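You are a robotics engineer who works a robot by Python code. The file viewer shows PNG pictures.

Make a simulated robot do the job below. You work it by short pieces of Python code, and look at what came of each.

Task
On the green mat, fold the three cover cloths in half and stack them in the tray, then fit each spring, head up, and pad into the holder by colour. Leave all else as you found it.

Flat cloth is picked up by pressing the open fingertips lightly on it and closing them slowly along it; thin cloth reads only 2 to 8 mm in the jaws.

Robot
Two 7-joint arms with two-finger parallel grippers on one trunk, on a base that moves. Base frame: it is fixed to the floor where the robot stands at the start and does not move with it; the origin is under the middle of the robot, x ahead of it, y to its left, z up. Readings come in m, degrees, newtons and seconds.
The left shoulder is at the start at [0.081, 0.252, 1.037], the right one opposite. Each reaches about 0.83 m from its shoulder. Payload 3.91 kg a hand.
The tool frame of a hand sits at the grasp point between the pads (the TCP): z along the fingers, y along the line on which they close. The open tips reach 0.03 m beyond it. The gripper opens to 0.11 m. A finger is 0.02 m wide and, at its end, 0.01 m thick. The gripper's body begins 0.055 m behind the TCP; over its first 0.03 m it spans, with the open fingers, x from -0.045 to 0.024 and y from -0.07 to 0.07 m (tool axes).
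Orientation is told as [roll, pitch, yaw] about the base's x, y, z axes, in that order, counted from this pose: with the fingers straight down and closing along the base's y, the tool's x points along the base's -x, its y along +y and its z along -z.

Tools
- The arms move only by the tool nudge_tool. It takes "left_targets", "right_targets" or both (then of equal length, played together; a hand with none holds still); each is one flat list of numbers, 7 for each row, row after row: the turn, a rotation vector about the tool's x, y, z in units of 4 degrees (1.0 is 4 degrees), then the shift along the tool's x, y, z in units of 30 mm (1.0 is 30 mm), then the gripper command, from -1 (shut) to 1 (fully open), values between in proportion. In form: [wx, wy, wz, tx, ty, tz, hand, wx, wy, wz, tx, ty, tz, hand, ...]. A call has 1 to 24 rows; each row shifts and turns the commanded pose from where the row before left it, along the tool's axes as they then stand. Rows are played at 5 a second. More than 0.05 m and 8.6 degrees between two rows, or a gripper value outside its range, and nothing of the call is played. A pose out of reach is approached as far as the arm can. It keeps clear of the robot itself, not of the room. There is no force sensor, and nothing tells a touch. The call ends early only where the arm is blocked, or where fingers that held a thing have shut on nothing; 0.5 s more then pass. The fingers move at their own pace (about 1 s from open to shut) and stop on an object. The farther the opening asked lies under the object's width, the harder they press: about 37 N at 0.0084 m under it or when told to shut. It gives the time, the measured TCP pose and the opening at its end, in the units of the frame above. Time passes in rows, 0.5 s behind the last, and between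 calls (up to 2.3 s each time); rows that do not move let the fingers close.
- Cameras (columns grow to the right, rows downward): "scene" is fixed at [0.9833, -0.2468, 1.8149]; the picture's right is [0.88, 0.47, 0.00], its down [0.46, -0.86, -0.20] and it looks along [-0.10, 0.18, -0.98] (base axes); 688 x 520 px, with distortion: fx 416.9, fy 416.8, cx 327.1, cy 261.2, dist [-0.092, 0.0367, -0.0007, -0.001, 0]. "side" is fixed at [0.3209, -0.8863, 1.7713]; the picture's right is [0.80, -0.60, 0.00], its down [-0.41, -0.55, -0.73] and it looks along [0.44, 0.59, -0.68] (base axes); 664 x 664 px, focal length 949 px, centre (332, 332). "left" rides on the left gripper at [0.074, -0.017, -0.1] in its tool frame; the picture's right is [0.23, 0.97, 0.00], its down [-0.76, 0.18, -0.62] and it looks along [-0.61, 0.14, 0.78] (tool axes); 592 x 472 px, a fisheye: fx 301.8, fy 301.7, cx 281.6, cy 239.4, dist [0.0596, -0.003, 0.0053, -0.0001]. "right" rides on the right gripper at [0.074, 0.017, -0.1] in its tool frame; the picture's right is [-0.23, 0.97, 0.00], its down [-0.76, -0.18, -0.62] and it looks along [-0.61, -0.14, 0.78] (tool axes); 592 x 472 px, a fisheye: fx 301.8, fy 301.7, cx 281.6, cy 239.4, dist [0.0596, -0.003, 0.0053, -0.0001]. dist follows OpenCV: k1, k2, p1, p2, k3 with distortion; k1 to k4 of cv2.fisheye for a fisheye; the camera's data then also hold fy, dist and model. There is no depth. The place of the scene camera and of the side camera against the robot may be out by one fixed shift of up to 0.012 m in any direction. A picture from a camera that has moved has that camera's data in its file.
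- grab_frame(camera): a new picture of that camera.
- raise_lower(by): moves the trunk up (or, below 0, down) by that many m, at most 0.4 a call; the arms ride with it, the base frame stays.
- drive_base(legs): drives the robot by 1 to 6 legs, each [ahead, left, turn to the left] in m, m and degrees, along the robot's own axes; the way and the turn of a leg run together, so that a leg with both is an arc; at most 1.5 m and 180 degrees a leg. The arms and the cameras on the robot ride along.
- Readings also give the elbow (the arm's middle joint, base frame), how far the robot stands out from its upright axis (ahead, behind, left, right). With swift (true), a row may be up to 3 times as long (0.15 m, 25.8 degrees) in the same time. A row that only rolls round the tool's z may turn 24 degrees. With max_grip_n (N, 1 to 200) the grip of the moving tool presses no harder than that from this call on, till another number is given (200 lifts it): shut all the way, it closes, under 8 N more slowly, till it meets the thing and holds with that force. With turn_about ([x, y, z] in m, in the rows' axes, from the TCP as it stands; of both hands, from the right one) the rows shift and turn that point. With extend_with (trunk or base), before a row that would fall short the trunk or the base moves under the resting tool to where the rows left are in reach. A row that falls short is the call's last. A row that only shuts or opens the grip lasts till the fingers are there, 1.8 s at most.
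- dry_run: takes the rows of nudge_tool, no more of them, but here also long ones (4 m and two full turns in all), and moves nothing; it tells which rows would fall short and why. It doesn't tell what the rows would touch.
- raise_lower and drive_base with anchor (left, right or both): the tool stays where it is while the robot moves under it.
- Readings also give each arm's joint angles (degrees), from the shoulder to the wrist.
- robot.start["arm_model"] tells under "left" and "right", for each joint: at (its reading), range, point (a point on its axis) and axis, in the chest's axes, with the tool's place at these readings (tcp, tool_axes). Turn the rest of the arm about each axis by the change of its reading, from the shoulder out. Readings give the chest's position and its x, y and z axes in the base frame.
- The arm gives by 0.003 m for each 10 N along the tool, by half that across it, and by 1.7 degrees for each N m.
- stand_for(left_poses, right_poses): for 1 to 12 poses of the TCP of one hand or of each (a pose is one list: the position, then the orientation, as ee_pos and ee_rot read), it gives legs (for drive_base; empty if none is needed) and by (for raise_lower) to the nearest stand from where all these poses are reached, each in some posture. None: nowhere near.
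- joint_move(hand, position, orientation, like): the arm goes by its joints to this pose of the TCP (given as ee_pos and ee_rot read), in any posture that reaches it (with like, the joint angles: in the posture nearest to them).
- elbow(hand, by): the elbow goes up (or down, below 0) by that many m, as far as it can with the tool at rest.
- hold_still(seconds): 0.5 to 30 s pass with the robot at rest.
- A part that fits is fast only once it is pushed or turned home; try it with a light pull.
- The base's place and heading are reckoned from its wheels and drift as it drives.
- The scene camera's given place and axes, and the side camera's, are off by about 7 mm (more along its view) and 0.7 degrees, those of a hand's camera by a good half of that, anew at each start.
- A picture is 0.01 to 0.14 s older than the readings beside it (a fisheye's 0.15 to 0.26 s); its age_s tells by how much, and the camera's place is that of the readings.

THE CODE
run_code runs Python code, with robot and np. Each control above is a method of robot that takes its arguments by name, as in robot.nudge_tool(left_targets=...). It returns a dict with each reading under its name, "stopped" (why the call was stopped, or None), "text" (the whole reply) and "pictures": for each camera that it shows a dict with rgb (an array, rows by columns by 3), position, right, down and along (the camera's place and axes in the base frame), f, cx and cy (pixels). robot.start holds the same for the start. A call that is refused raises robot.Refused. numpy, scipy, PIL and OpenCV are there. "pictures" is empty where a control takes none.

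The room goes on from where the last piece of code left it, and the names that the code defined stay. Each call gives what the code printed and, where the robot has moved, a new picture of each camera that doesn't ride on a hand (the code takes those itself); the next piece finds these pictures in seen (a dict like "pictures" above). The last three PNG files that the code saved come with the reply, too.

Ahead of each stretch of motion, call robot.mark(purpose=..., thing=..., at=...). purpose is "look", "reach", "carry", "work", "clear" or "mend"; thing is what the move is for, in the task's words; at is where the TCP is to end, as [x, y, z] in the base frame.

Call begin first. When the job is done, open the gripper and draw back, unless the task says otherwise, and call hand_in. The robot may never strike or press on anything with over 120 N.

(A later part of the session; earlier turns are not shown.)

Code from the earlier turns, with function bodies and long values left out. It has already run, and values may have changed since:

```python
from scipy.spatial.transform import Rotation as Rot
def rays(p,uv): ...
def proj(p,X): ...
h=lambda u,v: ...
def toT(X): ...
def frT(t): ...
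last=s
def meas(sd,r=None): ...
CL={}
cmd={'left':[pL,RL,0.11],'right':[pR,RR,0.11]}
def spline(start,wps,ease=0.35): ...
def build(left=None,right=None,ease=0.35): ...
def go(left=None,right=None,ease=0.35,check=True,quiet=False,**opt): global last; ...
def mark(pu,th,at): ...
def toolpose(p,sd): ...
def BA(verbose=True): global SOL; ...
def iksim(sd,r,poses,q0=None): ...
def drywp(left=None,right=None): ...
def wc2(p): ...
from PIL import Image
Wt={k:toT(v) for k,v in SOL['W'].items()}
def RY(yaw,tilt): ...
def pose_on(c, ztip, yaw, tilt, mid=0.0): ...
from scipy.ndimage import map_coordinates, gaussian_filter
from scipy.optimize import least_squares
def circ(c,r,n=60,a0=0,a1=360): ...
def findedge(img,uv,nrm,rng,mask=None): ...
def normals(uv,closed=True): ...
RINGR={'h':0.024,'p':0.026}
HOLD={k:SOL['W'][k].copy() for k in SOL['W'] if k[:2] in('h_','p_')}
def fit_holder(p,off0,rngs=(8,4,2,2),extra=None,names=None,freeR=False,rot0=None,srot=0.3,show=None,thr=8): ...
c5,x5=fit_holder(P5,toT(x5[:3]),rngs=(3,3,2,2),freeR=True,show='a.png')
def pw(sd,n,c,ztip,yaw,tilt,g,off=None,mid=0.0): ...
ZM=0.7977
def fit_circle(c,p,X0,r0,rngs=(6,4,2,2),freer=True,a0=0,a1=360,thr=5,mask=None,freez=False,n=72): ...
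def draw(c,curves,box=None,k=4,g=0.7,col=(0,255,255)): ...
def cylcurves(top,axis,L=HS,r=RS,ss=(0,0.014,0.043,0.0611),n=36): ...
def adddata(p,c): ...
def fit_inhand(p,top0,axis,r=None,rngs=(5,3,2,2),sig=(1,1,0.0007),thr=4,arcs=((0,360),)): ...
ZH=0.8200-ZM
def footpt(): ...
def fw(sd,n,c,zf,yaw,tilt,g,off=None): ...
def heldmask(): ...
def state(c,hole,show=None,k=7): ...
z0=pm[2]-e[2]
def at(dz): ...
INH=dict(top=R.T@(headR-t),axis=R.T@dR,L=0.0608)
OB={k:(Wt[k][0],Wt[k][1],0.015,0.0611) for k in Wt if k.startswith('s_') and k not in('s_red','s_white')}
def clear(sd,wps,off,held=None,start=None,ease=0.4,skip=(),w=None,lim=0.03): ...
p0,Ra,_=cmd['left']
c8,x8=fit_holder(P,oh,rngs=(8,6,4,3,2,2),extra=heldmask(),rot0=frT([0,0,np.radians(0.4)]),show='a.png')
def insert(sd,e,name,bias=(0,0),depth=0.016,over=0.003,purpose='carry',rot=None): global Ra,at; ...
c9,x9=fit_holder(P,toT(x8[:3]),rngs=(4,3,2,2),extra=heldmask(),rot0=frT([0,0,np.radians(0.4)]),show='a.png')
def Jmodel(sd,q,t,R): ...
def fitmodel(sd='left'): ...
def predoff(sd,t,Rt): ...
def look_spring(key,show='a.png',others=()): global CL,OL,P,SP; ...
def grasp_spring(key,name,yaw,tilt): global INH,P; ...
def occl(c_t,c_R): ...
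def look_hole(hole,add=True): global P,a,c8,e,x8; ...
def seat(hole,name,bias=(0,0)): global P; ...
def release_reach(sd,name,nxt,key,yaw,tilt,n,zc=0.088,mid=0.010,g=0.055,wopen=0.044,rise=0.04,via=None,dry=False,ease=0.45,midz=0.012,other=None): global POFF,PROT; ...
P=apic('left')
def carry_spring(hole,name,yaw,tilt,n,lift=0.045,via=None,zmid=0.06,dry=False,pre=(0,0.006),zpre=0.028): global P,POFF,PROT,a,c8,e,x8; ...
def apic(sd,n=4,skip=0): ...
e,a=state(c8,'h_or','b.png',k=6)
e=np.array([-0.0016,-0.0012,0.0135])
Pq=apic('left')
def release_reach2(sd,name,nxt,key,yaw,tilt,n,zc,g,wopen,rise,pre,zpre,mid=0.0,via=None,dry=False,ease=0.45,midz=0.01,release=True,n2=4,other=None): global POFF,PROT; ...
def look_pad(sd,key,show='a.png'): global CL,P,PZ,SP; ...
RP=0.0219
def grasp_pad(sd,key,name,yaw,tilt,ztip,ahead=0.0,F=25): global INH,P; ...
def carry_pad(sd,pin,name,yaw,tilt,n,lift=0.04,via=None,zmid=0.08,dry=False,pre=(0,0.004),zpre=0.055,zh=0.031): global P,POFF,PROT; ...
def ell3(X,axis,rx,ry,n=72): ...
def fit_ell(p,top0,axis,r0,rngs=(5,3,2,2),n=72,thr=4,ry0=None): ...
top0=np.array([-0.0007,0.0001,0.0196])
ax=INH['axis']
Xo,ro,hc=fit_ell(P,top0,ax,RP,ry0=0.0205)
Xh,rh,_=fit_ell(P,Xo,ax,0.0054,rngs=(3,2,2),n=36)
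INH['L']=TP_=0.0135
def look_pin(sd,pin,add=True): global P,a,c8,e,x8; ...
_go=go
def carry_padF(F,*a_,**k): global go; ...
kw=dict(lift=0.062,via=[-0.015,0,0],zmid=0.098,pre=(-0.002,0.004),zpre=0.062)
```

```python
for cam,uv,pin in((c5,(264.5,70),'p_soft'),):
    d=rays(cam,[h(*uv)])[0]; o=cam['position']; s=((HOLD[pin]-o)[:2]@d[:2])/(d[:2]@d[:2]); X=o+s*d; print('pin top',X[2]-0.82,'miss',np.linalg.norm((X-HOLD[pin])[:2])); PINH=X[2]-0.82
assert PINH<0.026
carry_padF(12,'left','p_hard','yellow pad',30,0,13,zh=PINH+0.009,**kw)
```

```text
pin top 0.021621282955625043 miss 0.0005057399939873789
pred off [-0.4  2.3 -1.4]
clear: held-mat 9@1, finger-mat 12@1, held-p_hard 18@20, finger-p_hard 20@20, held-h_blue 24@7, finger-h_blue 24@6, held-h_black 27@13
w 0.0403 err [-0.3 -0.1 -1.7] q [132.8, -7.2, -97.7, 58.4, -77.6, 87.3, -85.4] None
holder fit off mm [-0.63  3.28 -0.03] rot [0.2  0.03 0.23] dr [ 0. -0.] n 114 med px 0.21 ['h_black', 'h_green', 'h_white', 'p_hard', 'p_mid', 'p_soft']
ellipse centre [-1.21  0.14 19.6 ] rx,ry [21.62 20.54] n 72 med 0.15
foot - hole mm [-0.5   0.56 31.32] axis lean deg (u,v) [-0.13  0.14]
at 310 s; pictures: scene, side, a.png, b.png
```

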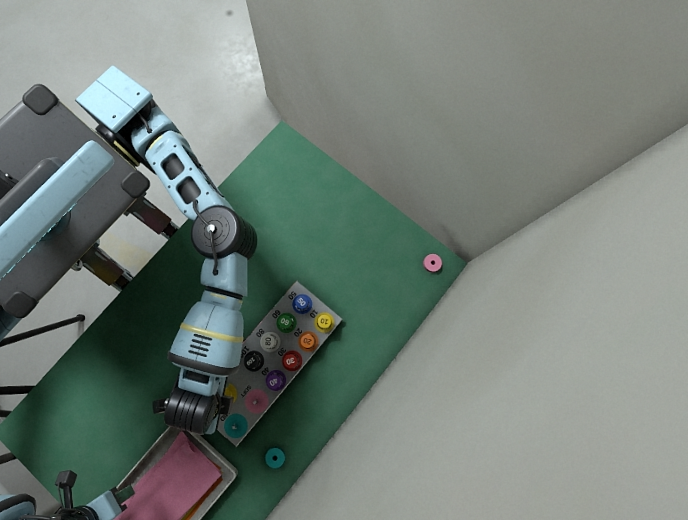

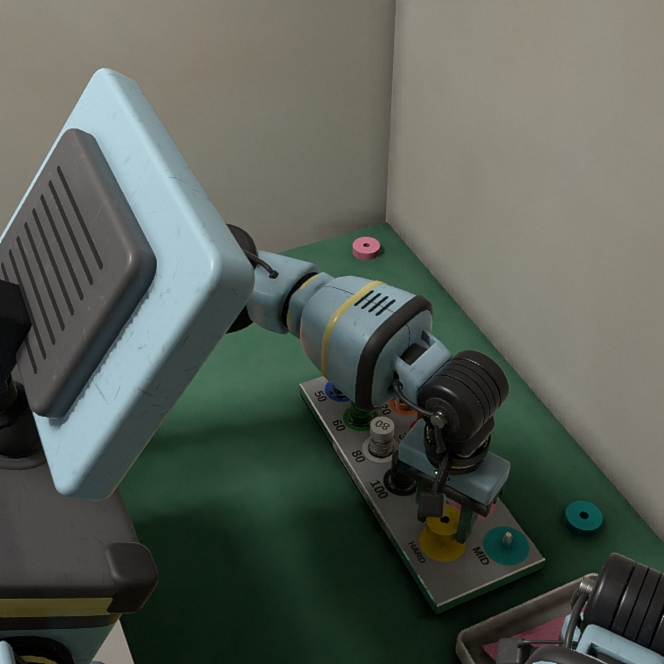

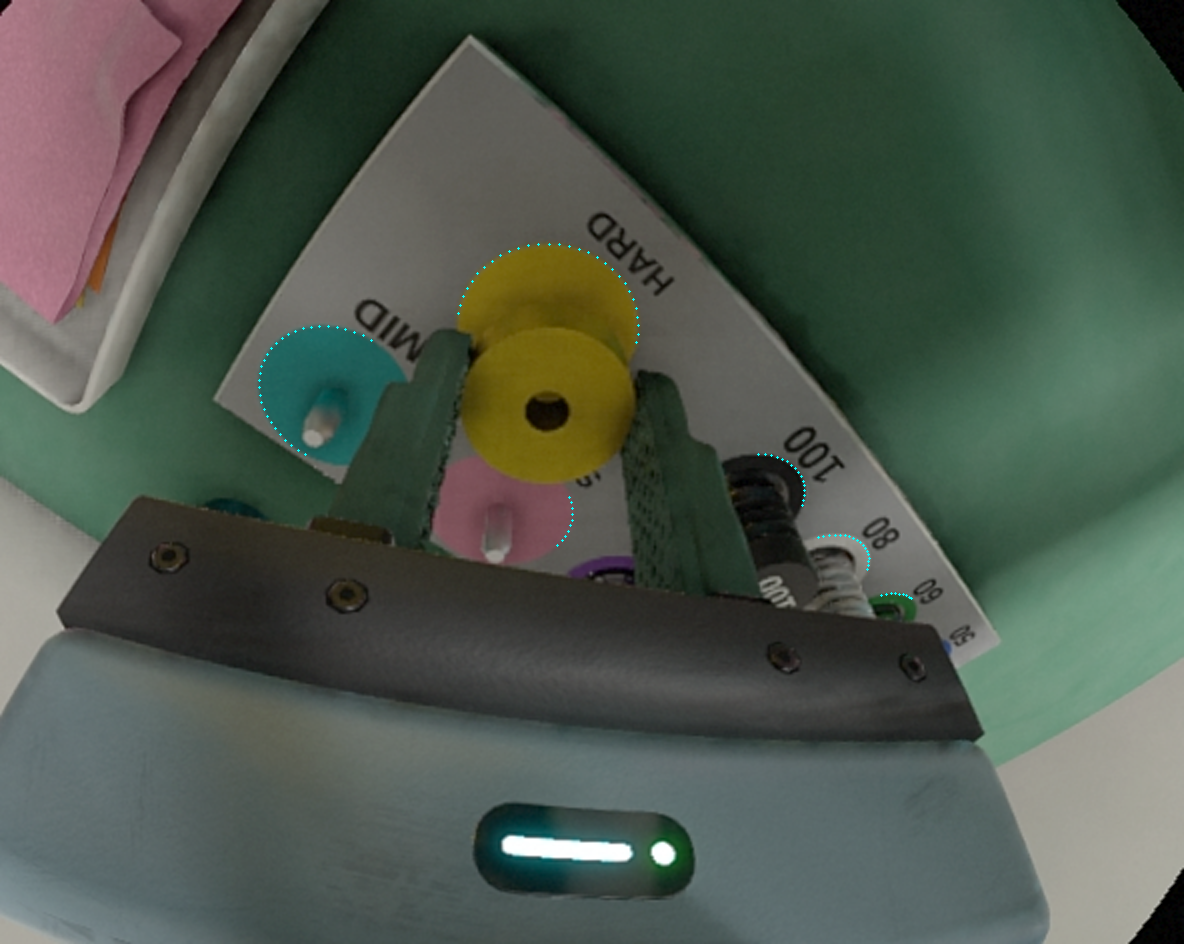

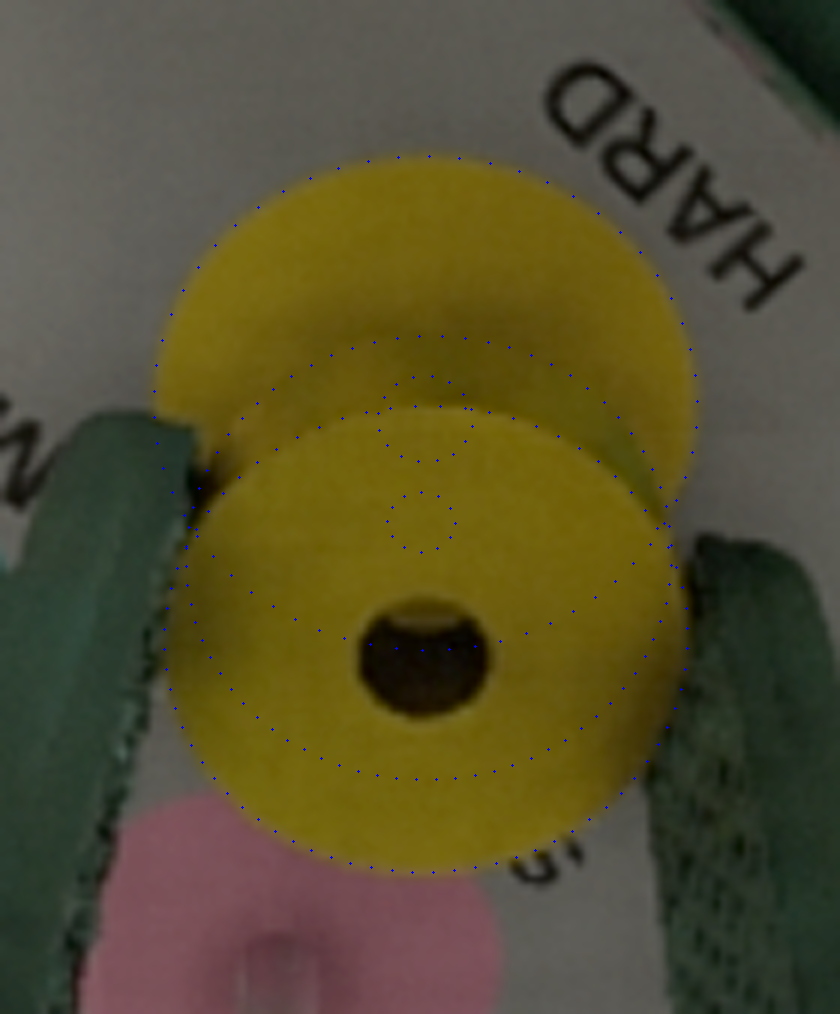

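```python
def insert_pad(sd,pin,name,e,bias=(0,0),over=0.003):
    global at,Ra,z0
    p0,Ra,_=cmd[sd]; pm,_=meas(sd)
    base=np.array([p0[0],p0[1],0])+frT([-e[0]+bias[0],-e[1]+bias[1],0]); z0=pm[2]-e[2]
    def at(dz): return base+[0,0,z0+dz]
    L=[(2,at(PINH+0.003),Ra,0.0),(2,at(PINH-0.006),Ra,0.0),(4,at(-over),Ra,0.0)]
    mark('carry',name,at(0))
    r=go(**{sd:L},ease=0.4,quiet=True); pm,_=meas(sd)
    print('stopped',r['stopped'],'gap by readings mm',round((pm[2]-z0)*1000,1),'err mm',(toT(pm-cmd[sd][0])*1000).round(1),'w',r[sd+'_grip_width'])
    check_pad(sd,pin)
def check_pad(sd,pin):
    global Pq,c9
    Pq=apic(sd); t0,R0_=toolpose(Pq,sd)
    c9,x9=fit_holder(Pq,toT(x8[:3]),rngs=(4,3,2,2),extra=heldmask()+occl(t0+x8[:3],R0_),rot0=x8[3:6],show='a.png')
    Xo,ro,hc=fit_ell(Pq,INH['top'],INH['axis'],RP,ry0=Pq['w']/2+0.0005,rngs=(4,3,2,2)); state(c9,pin)
    cv=[c9['t']+q@c9['R'].T for q in(ell3(Xo,INH['axis'],*ro),ell3(Xo+INH['axis']*TP_,INH['axis'],*ro))]+[circ(HOLD[pin],RINGR['p']),circ(HOLD[pin]+[0,0,PINH],0.003,12)]
    Image.fromarray(draw(c9,cv,k=6,col=(0,0,255))).save('b.png')
insert_pad('left','p_hard','yellow pad',e-[0,0,0.0007])
```

```text
stopped None gap by readings mm 2.1 err mm [-0.2  0.1  5.1] w 0.0424
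holder fit off mm [-0.78  3.14 -1.46] rot [0.56 0.08 0.2 ] dr [0. 0.] n 88 med px 0.12 ['h_black', 'h_white', 'p_hard', 'p_mid', 'p_soft']
ellipse centre [-1.36  0.05 19.6 ] rx,ry [21.78 21.71] n 71 med 0.15
foot - hole mm [0.26 0.07 1.24] axis lean deg (u,v) [0.01 0.35]
at 312 s; pictures: scene, side, a.png, b.png
```

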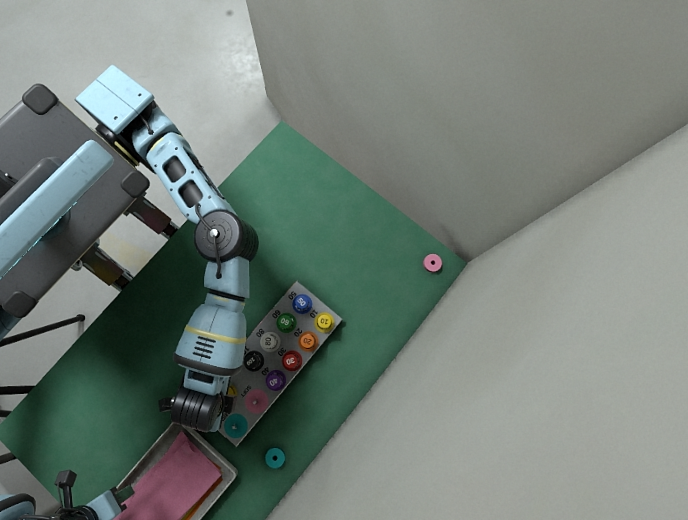

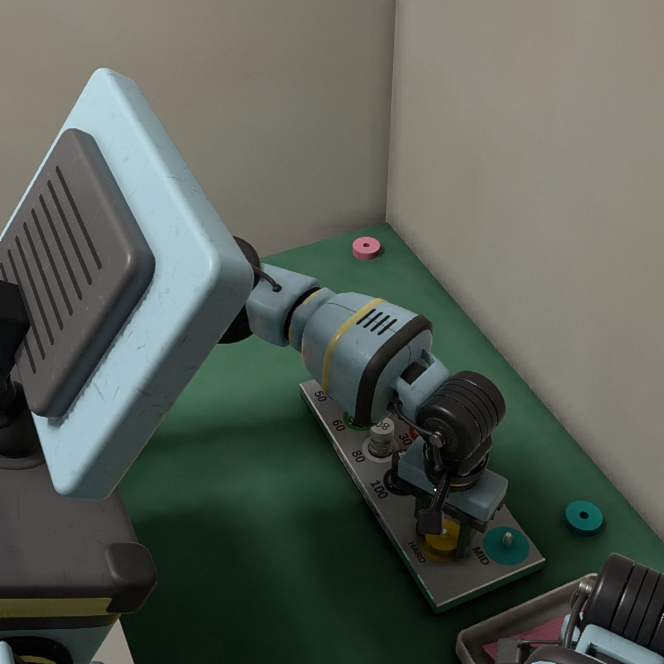

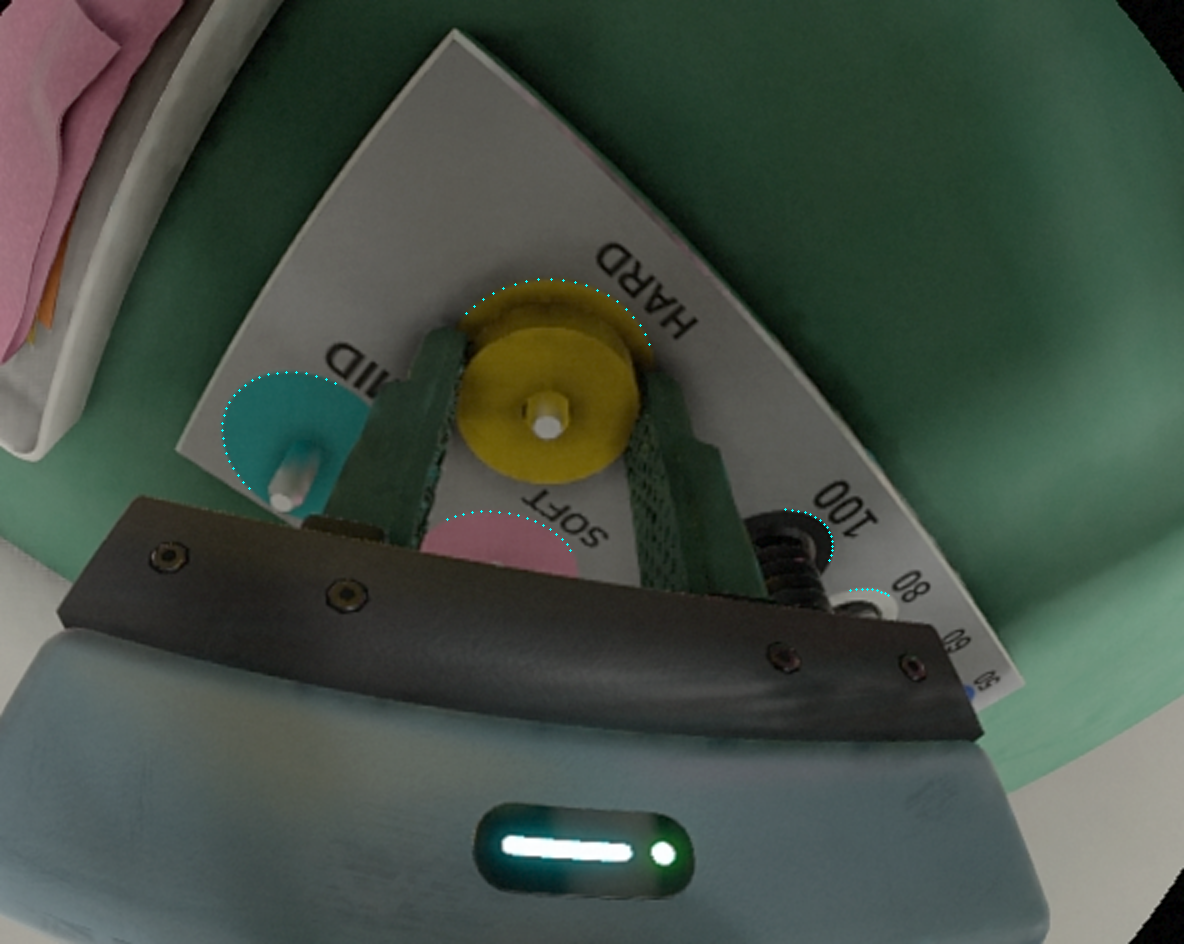

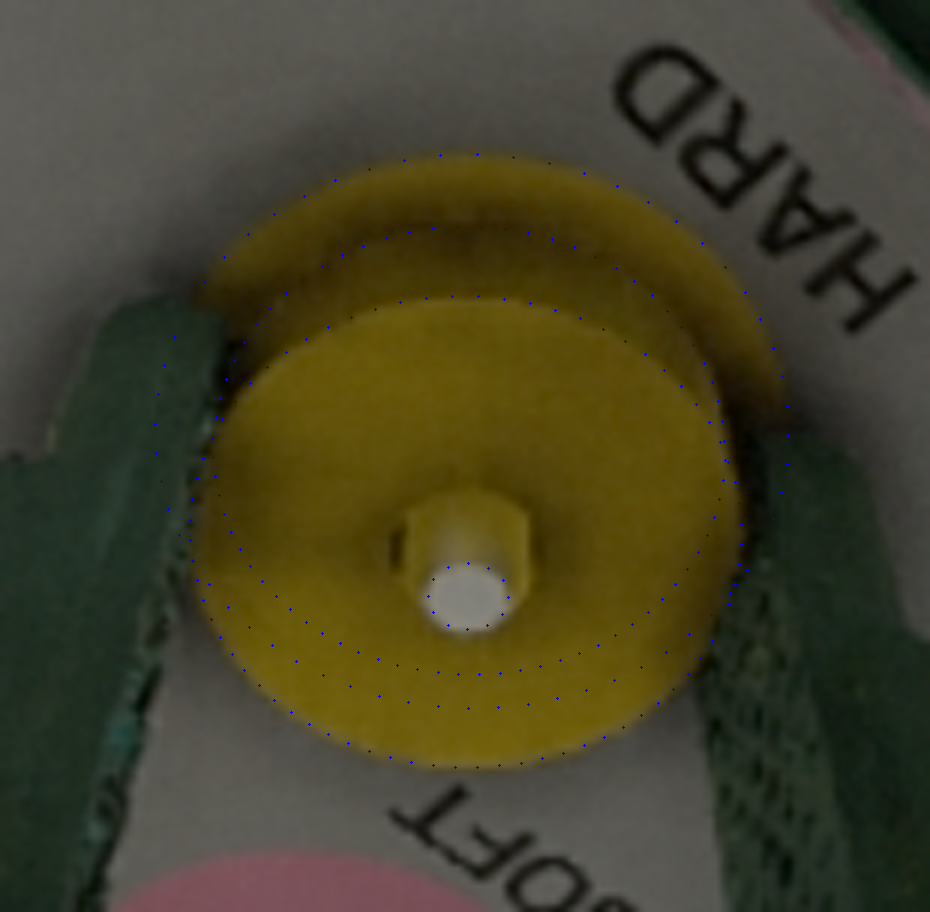

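```python
zs=meas('left')[0][2]; g0=zs-z0
L=[(2,at(g0),Ra,0.0),(2,at(g0+0.003),Ra,0.0)]
mark('work','yellow pad',at(g0))
r=go(left=L,ease=0.6,quiet=True); print('rise mm',round((meas('left')[0][2]-zs)*1000,1),'w',r['left_grip_width'],'err',(toT(meas('left')[0]-cmd['left'][0])*1000).round(1))
check_pad('left','p_hard')
```

```text
rise mm 2.4 w 0.0424 err [-0.3  0.2 -0.6]
holder fit off mm [-0.95  3.04 -2.92] rot [0.38 0.01 0.25] dr [0. 0.] n 89 med px 0.13 ['h_black', 'h_white', 'p_hard', 'p_mid', 'p_soft']
ellipse centre [-1.45  0.05 19.6 ] rx,ry [21.81 21.7 ] n 70 med 0.13
foot - hole mm [-0.31  0.29  2.01] axis lean deg (u,v) [-0.14  0.32]
at 313 s; pictures: scene, side, a.png, b.png
```

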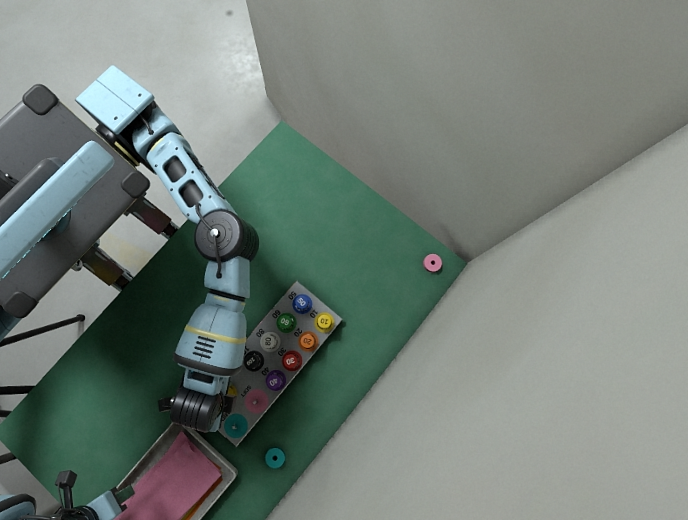

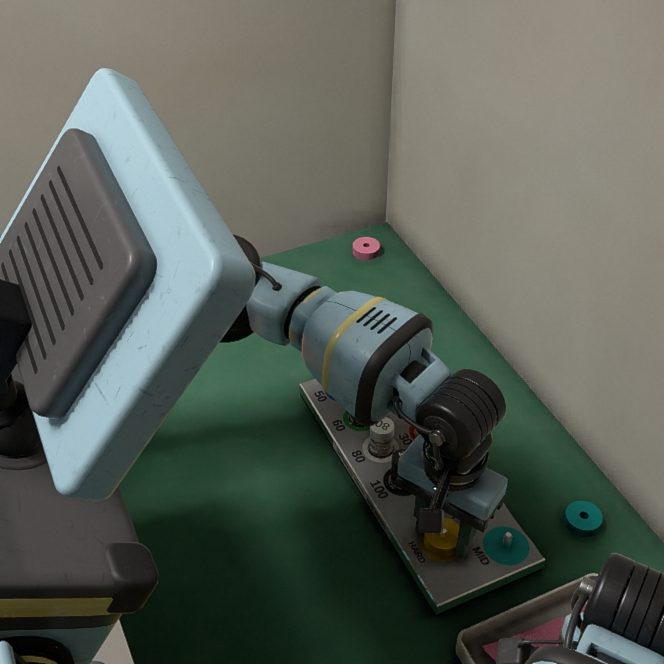

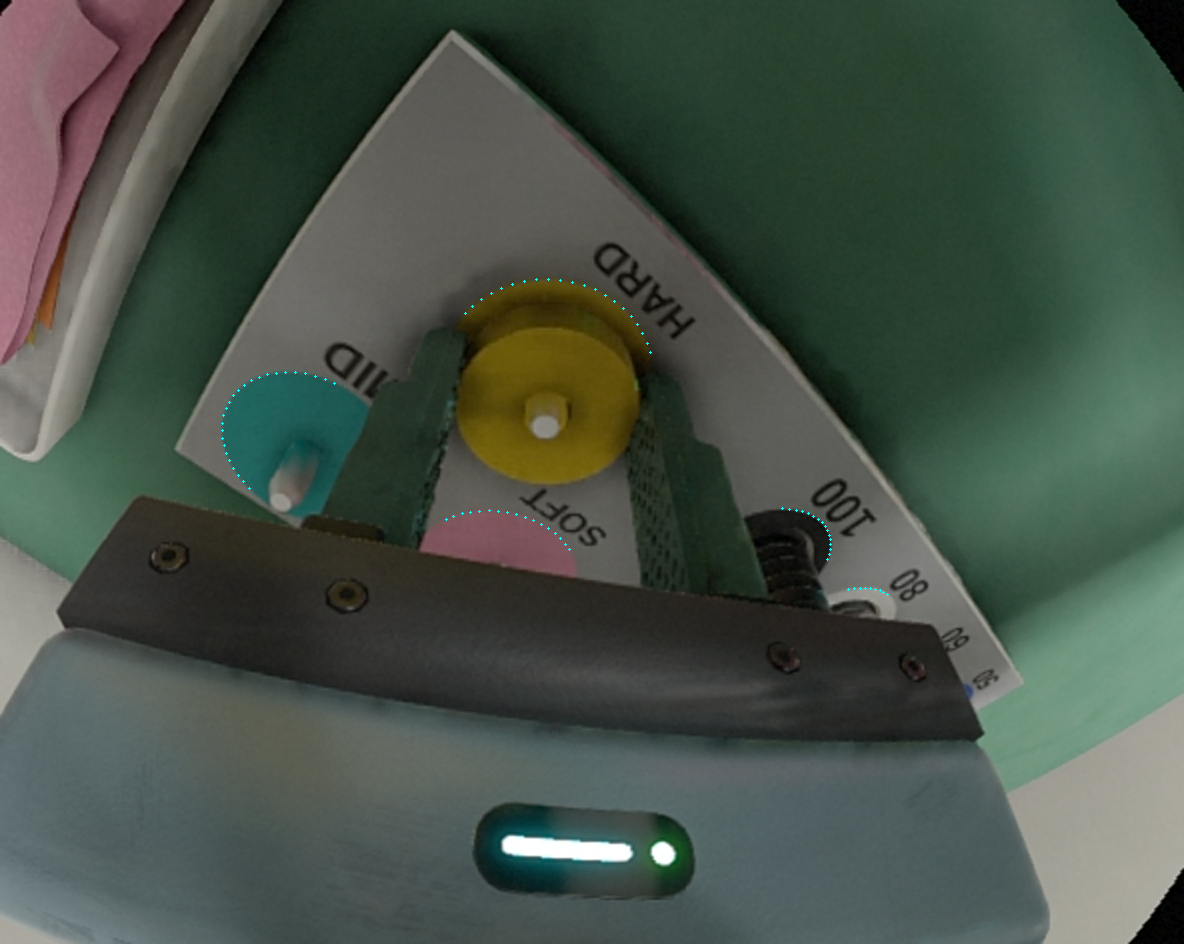

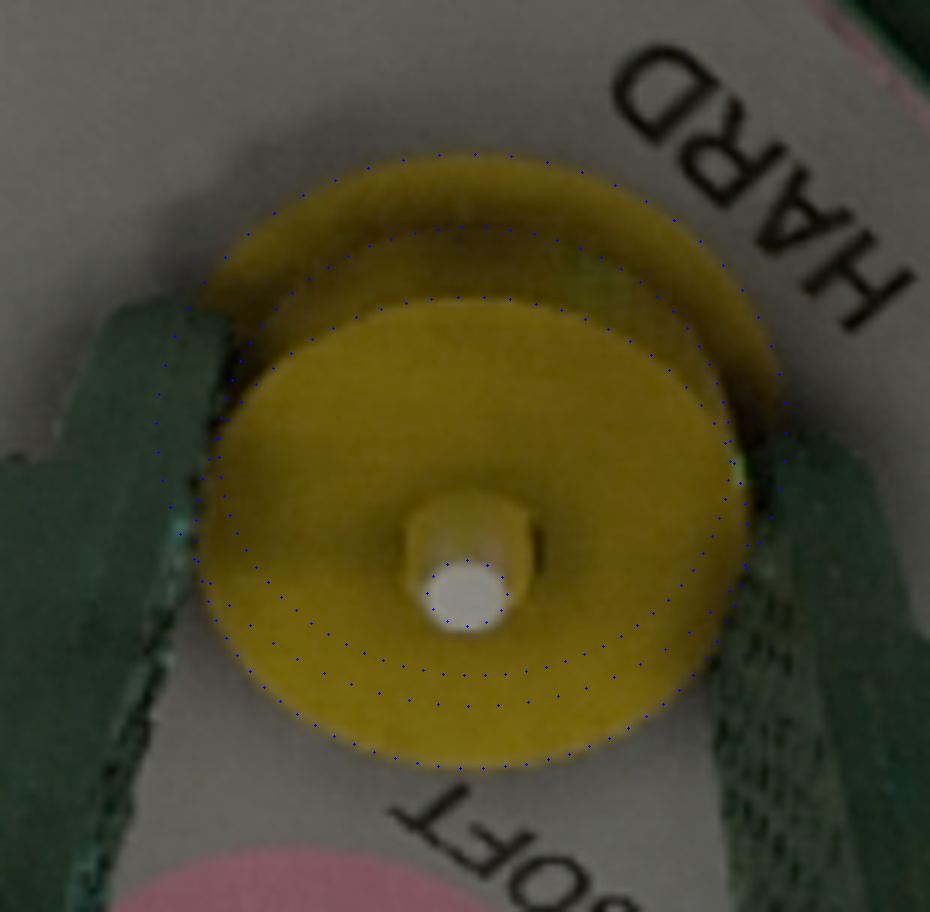

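```python
mark('work','yellow pad',at(g0))
r=go(left=[(2,at(g0-0.0015),Ra,0.0)],ease=0.8,quiet=True); print('height vs seated mm',round((meas('left')[0][2]-zs)*1000,1))
OB['on_hard']=(Wt['p_hard'][0],Wt['p_hard'][1],0.022,ZH+0.0135)
for yaw,tilt in((30,25),(33,28),(36,30)):
    kw=dict(zc=0.036,g=0.068,wopen=0.058,rise=0.06,pre=(-0.006,-0.01),zpre=0.065,midz=0.012,n2=4)
    L=release_reach2('left','yellow pad','pink pad','d_pink',yaw,tilt,17,dry=True,**kw)
    Lx=[pw('left',4,Wt['d_pink']+0.002*np.array([0.85,0.5,0]),0.0065,yaw,tilt,0.06,POFF)]
    clear('left',Lx,POFF,start=list(L[-1][1:]),lim=0.06); print(drywp(left=L+Lx))
```

```text
height vs seated mm 0.0
pred off [-4.7  2.6 -2.8]
clear: finger-on_hard 7@1, finger-holder 12@1
q [ 130.   39. -105.   47.  -95.   66. -139.] elb [0.689 0.255 1.057] wr [0.996 0.246 1.036] wall 0.131
OK
clear: finger-mat 2@4, finger-d_pink 7@4, body-lwall 23@4, body-far 24@1, finger-far 36@1, finger-lwall 41@1
OK
pred off [-4.7  2.6 -2.9]
clear: finger-on_hard 7@1, finger-holder 12@1, finger-d_pink 22@24
q [ 131.   40. -107.   51.  -99.   64. -131.] elb [0.684 0.262 1.06 ] wr [0.99  0.236 1.031] wall 0.139
OK
clear: finger-mat 2@4, finger-d_pink 7@4, body-far 25@1, body-lwall 29@4, finger-far 35@1, finger-lwall 43@1
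OK
pred off [-4.6  2.7 -2.9]
clear: finger-on_hard 7@1, finger-holder 12@1, finger-d_pink 22@24
q [ 132.   40. -109.   54. -101.   63. -124.] elb [0.683 0.263 1.063] wr [0.988 0.228 1.028] wall 0.146
OK
clear: finger-mat 2@4, finger-d_pink 7@4, body-far 25@1, finger-far 34@1, body-lwall 35@4, finger-lwall 44@1, cam-mat 59@4
OK
at 314 s; pictures: scene, side
```

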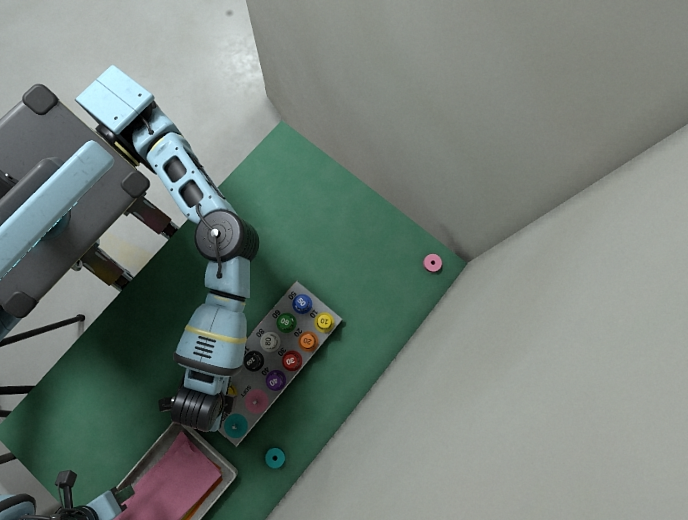

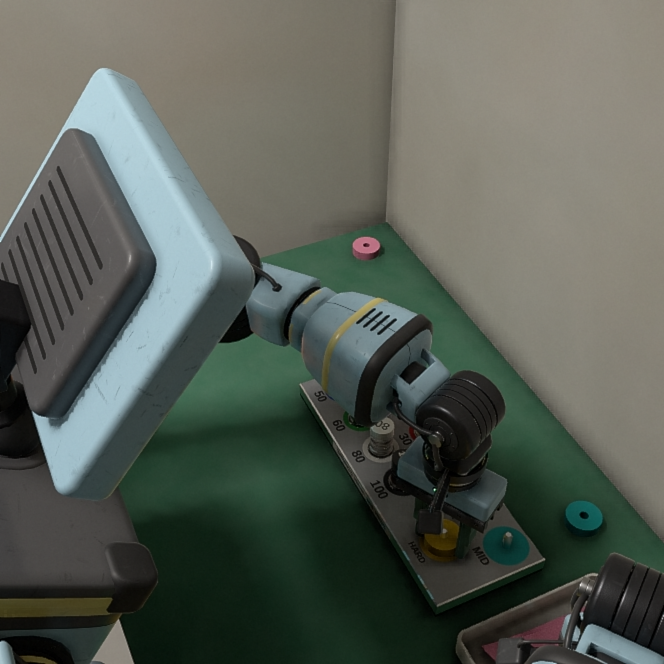

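```python
def release_reach2(sd,name,nxt,key,yaw,tilt,n,zc,g,wopen,rise,pre,zpre,mid=0.0,via=None,dry=False,ease=0.45,midz=0.01):
    global POFF,PROT
    Rc=cmd[sd][1]; c=Wt[key]; off0=POFF.copy(); off,rot=predoff(sd,*pose_on(c,zc,yaw,tilt,mid)); print('pred off',(off*1000).round(1))
    pr=meas(sd)[0]; pr=np.r_[cmd[sd][0][:2],pr[2]-0.0003]; tr=off+np.array([-0.0015,0.0002,-0.0005])
    end=pw(sd,2,c,zc,yaw,tilt,g,tr,mid); pe=pw(sd,1,c+[pre[0],pre[1],0],zpre,yaw,tilt,g,tr,mid); a_=pr+[0,0,rise]
    rv=Rot.from_matrix(end[2]@Rc.T).as_rotvec(); sl=lambda f:Rot.from_rotvec(rv*f).as_matrix()@Rc
    m=(a_+pe[1])/2+(0 if via is None else frT(via)); m[2]=max(a_[2],pe[1][2])+midz; n1=n//2
    L=[(3,a_,Rc,wopen),(n1,m,sl(0.55),(wopen+g)/2),(n-n1,pe[1],pe[2],g),(3,end[1]+[0,0,0.001],end[2],g),end]
    clear(sd,L,(off+off0)/2,start=[pr,Rc,wopen],ease=ease,lim=0.028)
    sv=cmd[sd]; cmd[sd]=[pr,Rc,wopen]
    try: build(**{sd:L},ease=ease)
    finally: cmd[sd]=sv
    tx=drywp(**{sd:L})
    if dry: print(tx); return L
    assert tx=='OK',tx
    POFF,PROT=off,rot
    mark('clear',name,a_); go(**{sd:[(1,pr,Rc,0.0),(1,pr,Rc,wopen)]},ease=1,quiet=True)
    mark('reach',nxt,end[1]); r=go(**{sd:L},ease=ease,quiet=True); print('err',(toT(meas(sd)[0]-cmd[sd][0])*1000).round(1),'q',r[sd+'_joint angles'],r['stopped']); return r
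RP=0.022
r=release_reach2('left','yellow pad','pink pad','d_pink',34,29,16,zc=0.036,g=0.068,wopen=0.058,rise=0.062,pre=(-0.006,-0.01),zpre=0.065,midz=0.012)
look_pad('left','d_pink')
x2,m2,n2=fit_circle(CL,P,frT(SP),RP,rngs=(2,2),freer=False,freez=True); print('free z',((toT(x2[:3])-Wt['d_pink'])*1000).round(2),m2)
Image.fromarray(draw(CL,cylcurves(x2[:3],[0,0,-1],r=RP,ss=(0,TP_),n=48),k=7,col=(0,0,255))).save('b.png')
```

```text
pred off [-4.7  2.6 -2.9]
clear: finger-on_hard 7@1, finger-holder 13@1, finger-d_pink 22@24, finger-p_hard 24@1, body-far 27@22, finger-h_black 27@6
err [-1.4  0.9 -0.5] q [130.5, 40.4, -107.3, 53.0, -100.4, 63.6, -128.1] None
d_pink shift mm [2.5 2.1 0. ] med 0.13 n 72 | free r 0.02201 0.12 | hole [2.5 2.  0. ] 0.00538 0.07
free z [2.41 2.01 0.06] 0.12116827062881766
at 320 s; pictures: scene, side, a.png, b.png
```

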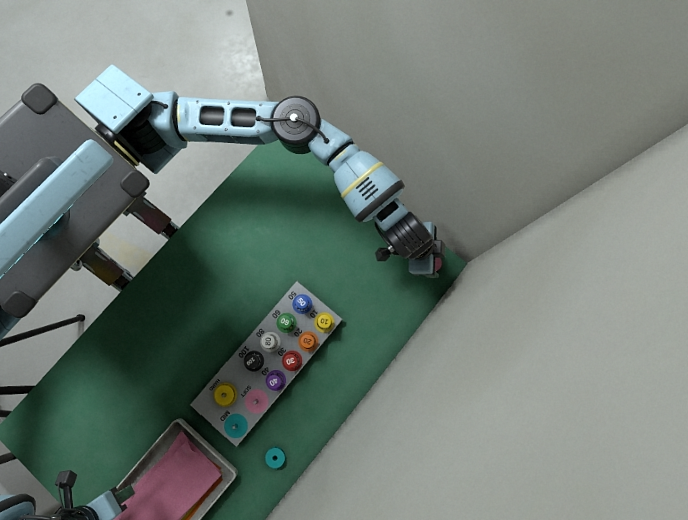

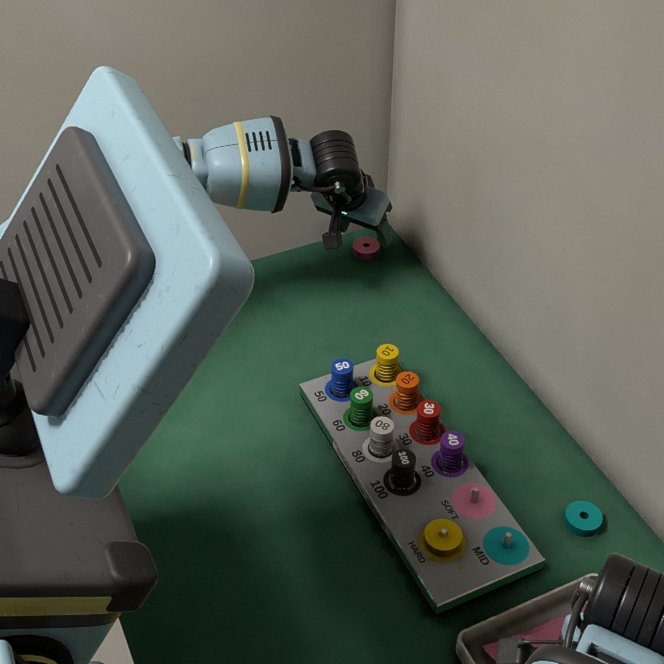

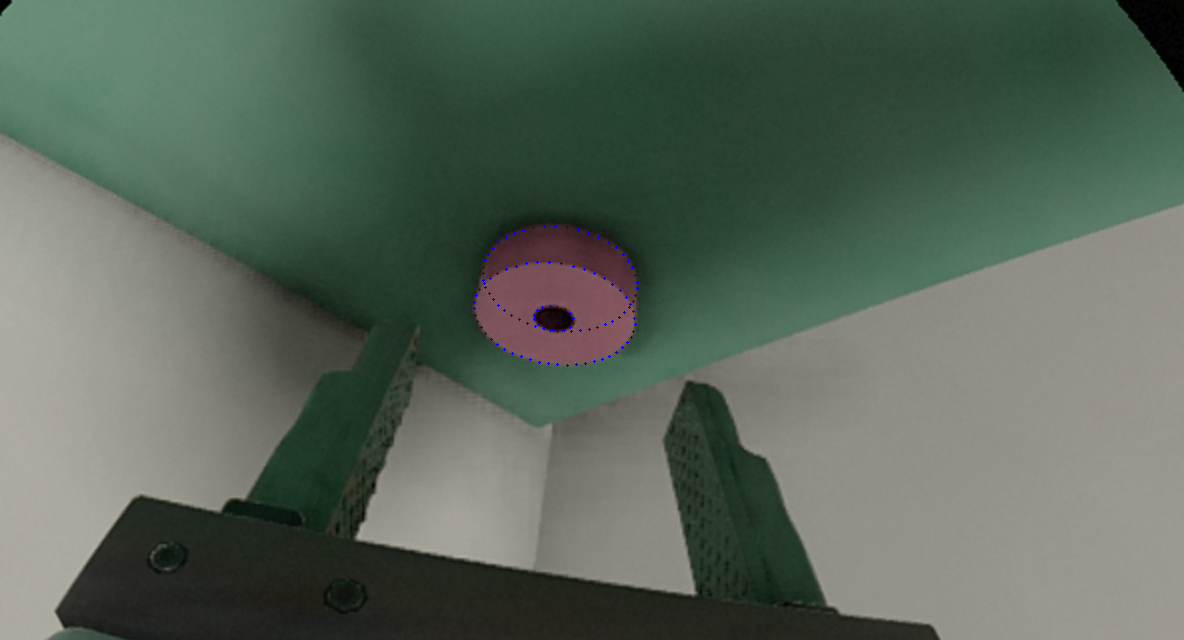

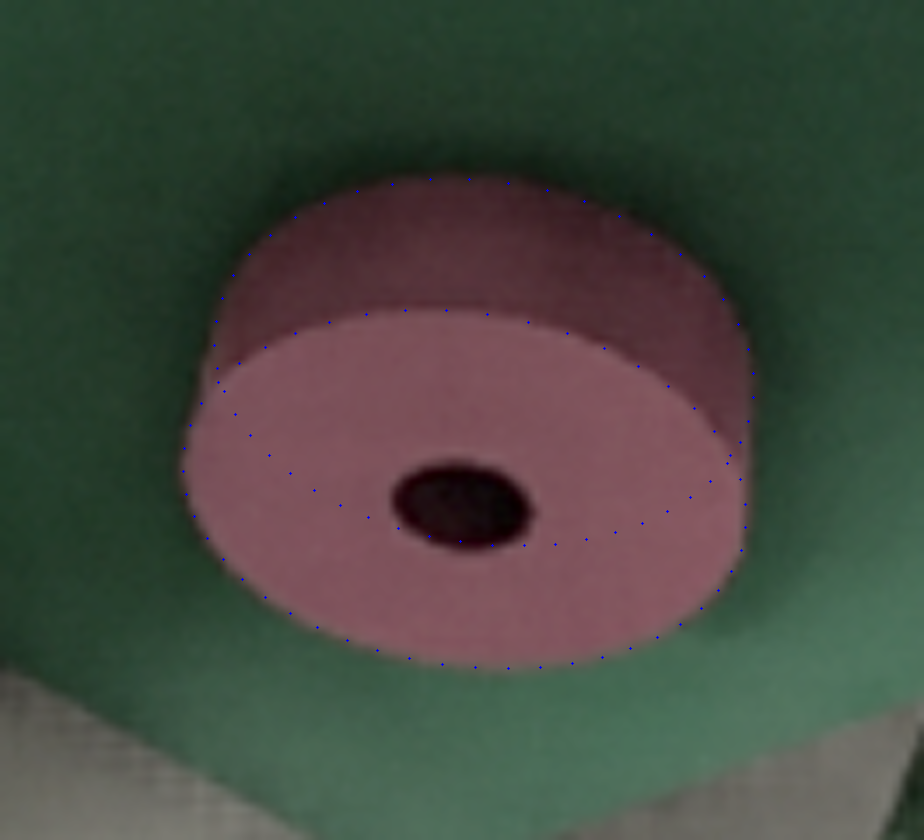

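```python
TP_=0.014
def grasp_pad(sd,key,name,yaw,tilt,ztip,ahead=0.0,F=8):
    global INH,P
    p0,Rc,g=cmd[sd]; pm,_=meas(sd); terr=np.r_[(pm-p0)[:2],0]*0.7
    c=SP+ahead*np.array([np.cos(np.radians(yaw)),np.sin(np.radians(yaw)),0])
    w=pw(sd,4,c,ztip,yaw,tilt,0.058,POFF); w=(4,w[1]-terr,w[2],0.058)
    mark('reach',name,w[1]); r=go(**{sd:[w,(1,w[1],w[2],0.0)]},ease=0.5,quiet=True,max_grip_n=F); print('grip',r[sd+'_grip_width'],r['stopped'],'err',(toT(meas(sd)[0]-cmd[sd][0])*1000).round(1))
    OB.pop(key,None)
    P=apic(sd); t0,R0_=toolpose(P,sd); t=t0+frT(POFF); R=Rot.from_rotvec(PROT).as_matrix()@R0_
    top=R.T@(frT(SP)-t); print('expected',(top*1000).round(2)); top[1]=0.0; ax=R.T@np.array([0,0,-1.]); ax[1]=0; ax/=np.linalg.norm(ax)
    Xo,ro,hc=fit_ell(P,top,ax,RP,ry0=min(P['w']/2+0.0007,RP),rngs=(4,3,2,2)); INH=dict(top=Xo,axis=ax,L=TP_,r=RP)
    Xh,rh,_=fit_ell(P,Xo,ax,0.0054,rngs=(2,2),n=36)
    Image.fromarray(draw(hc,[ell3(Xo,ax,*ro),ell3(Xo+ax*TP_,ax,*ro),ell3(Xh,ax,*rh,24)],k=7,col=(0,0,255))).save('b.png')
grasp_pad('left','d_pink','pink pad',34,29,0.0066,ahead=0.002,F=8)
kw=dict(lift=0.055,via=[0.01,0,0],zmid=0.098,pre=(0.001,0.003),zpre=0.066,zh=PINH+0.009)
carry_pad('left','p_soft','pink pad',40,29,16,dry=True,**kw)
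```

```text
grip 0.0424 None err [-1.8  0.5 -1. ]
expected [-3.16 -1.1  23.76]
ellipse centre [-3.110e+00 -1.000e-02  2.373e+01] rx,ry [22.2  21.45] n 72 med 0.17
ellipse centre [-3.06 -0.13 23.7 ] rx,ry [5.39 5.41] n 36 med 0.06
pred off [-0.3  3.  -1.1]
clear: held-mat 9@1, finger-mat 11@1, held-p_soft 18@23, finger-p_soft 20@23, body-far 21@1, finger-h_pur 23@21, held-h_pur 26@18, body-lwall 28@1, held-h_red 30@15
q [ 134.  -13. -105.   55. -100.   90.  -72.] elb [ 0.725 -0.032  1.086] wr [ 0.876 -0.299  1.052]
OK
at 322 s; pictures: scene, side, b.png
```

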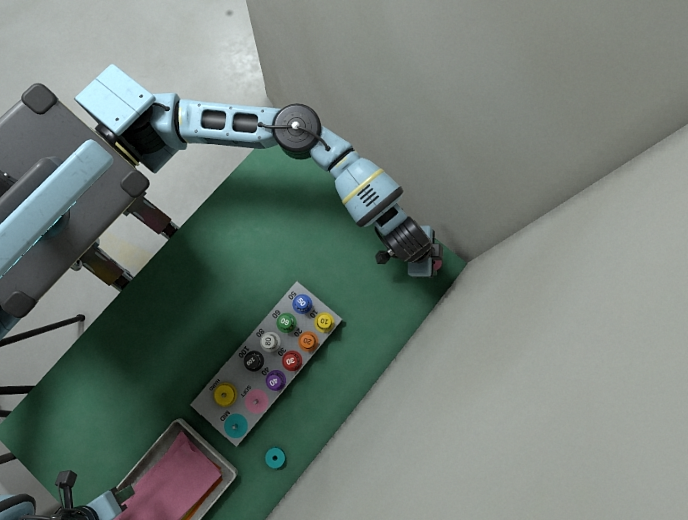

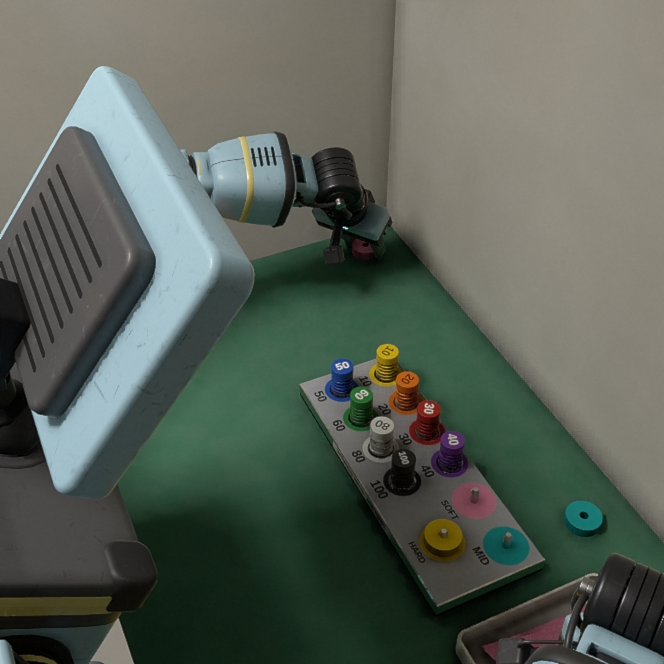

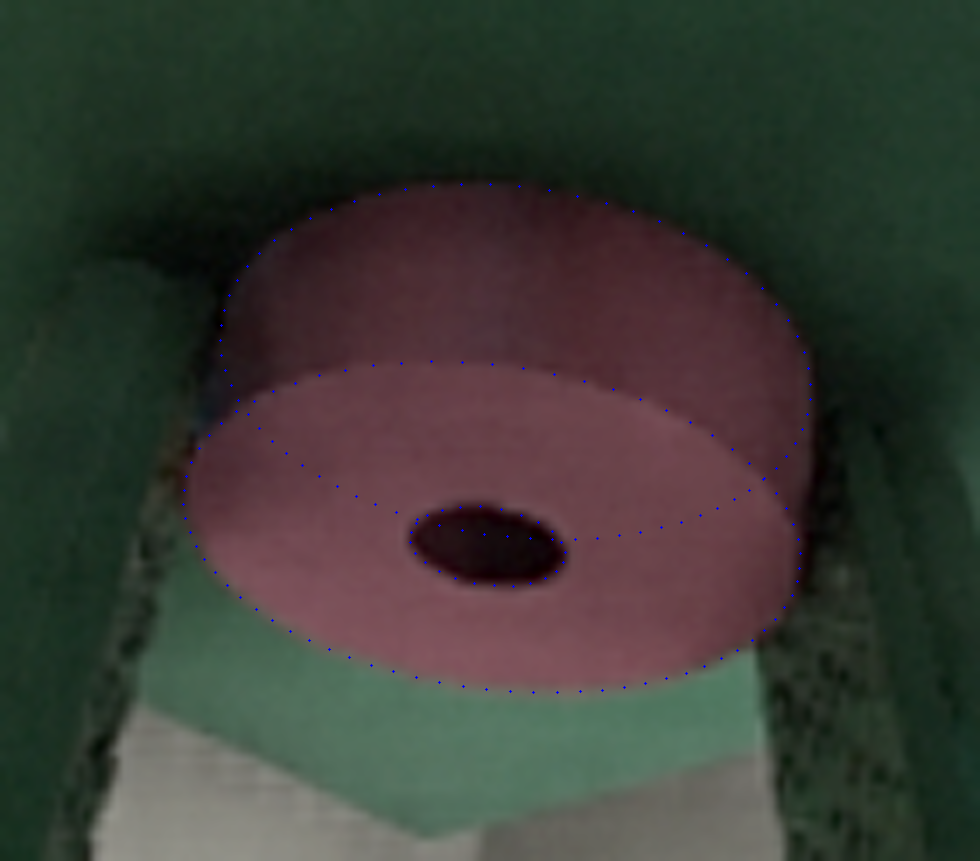

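```python
for yaw in(34,45,55):
    s=fw('left',1,Wt['p_soft'],ZH+0.03,yaw,29,0.056,POFF); clear('left',[fw('left',4,Wt['p_soft'],ZH,yaw,29,0.056,POFF)],POFF,start=list(s[1:]),lim=0.04,skip=('p_soft',))
```

```text
clear: finger-holder 2@4, finger-p_mid 17@4, finger-h_pur 17@1, finger-mat 25@4, finger-h_black 28@1, finger-on_hard 36@4, body-h_black 37@4
clear: finger-holder 2@4, finger-p_mid 22@4, finger-h_pur 24@1, finger-mat 25@4, finger-h_black 29@2, finger-on_hard 30@4
clear: finger-holder 2@4, finger-mat 25@4, finger-on_hard 26@4, finger-p_mid 29@4, finger-h_pur 30@1, finger-h_black 31@2, finger-p_hard 36@4
at 322 s; pictures: none, as the robot has not moved
```

```python
carry_pad('left','p_soft','pink pad',45,29,16,**kw)
```

```text
pred off [-0.1  3.  -1.1]
clear: held-mat 9@1, finger-mat 11@1, held-p_soft 18@23, finger-p_soft 20@23, body-far 21@1, finger-h_pur 25@21, held-h_pur 26@18, body-lwall 27@1, held-h_red 30@15
w 0.0422 err [-0.5 -0.  -0.8] q [124.2, -14.0, -87.3, 51.1, -118.8, 101.6, -73.2] None
holder fit off mm [-1.8   2.21 -1.53] rot [0.28 0.07 0.46] dr [ 0. -0.] n 164 med px 0.16 ['h_black', 'h_or', 'h_pur', 'h_red', 'p_hard', 'p_mid', 'p_soft']
ellipse centre [-3.01  0.25 23.68] rx,ry [21.99 21.48] n 68 med 0.2
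foot - hole mm [-2.28 -0.76 30.32] axis lean deg (u,v) [0.12 0.49]
at 328 s; pictures: scene, side, a.png, b.png
```

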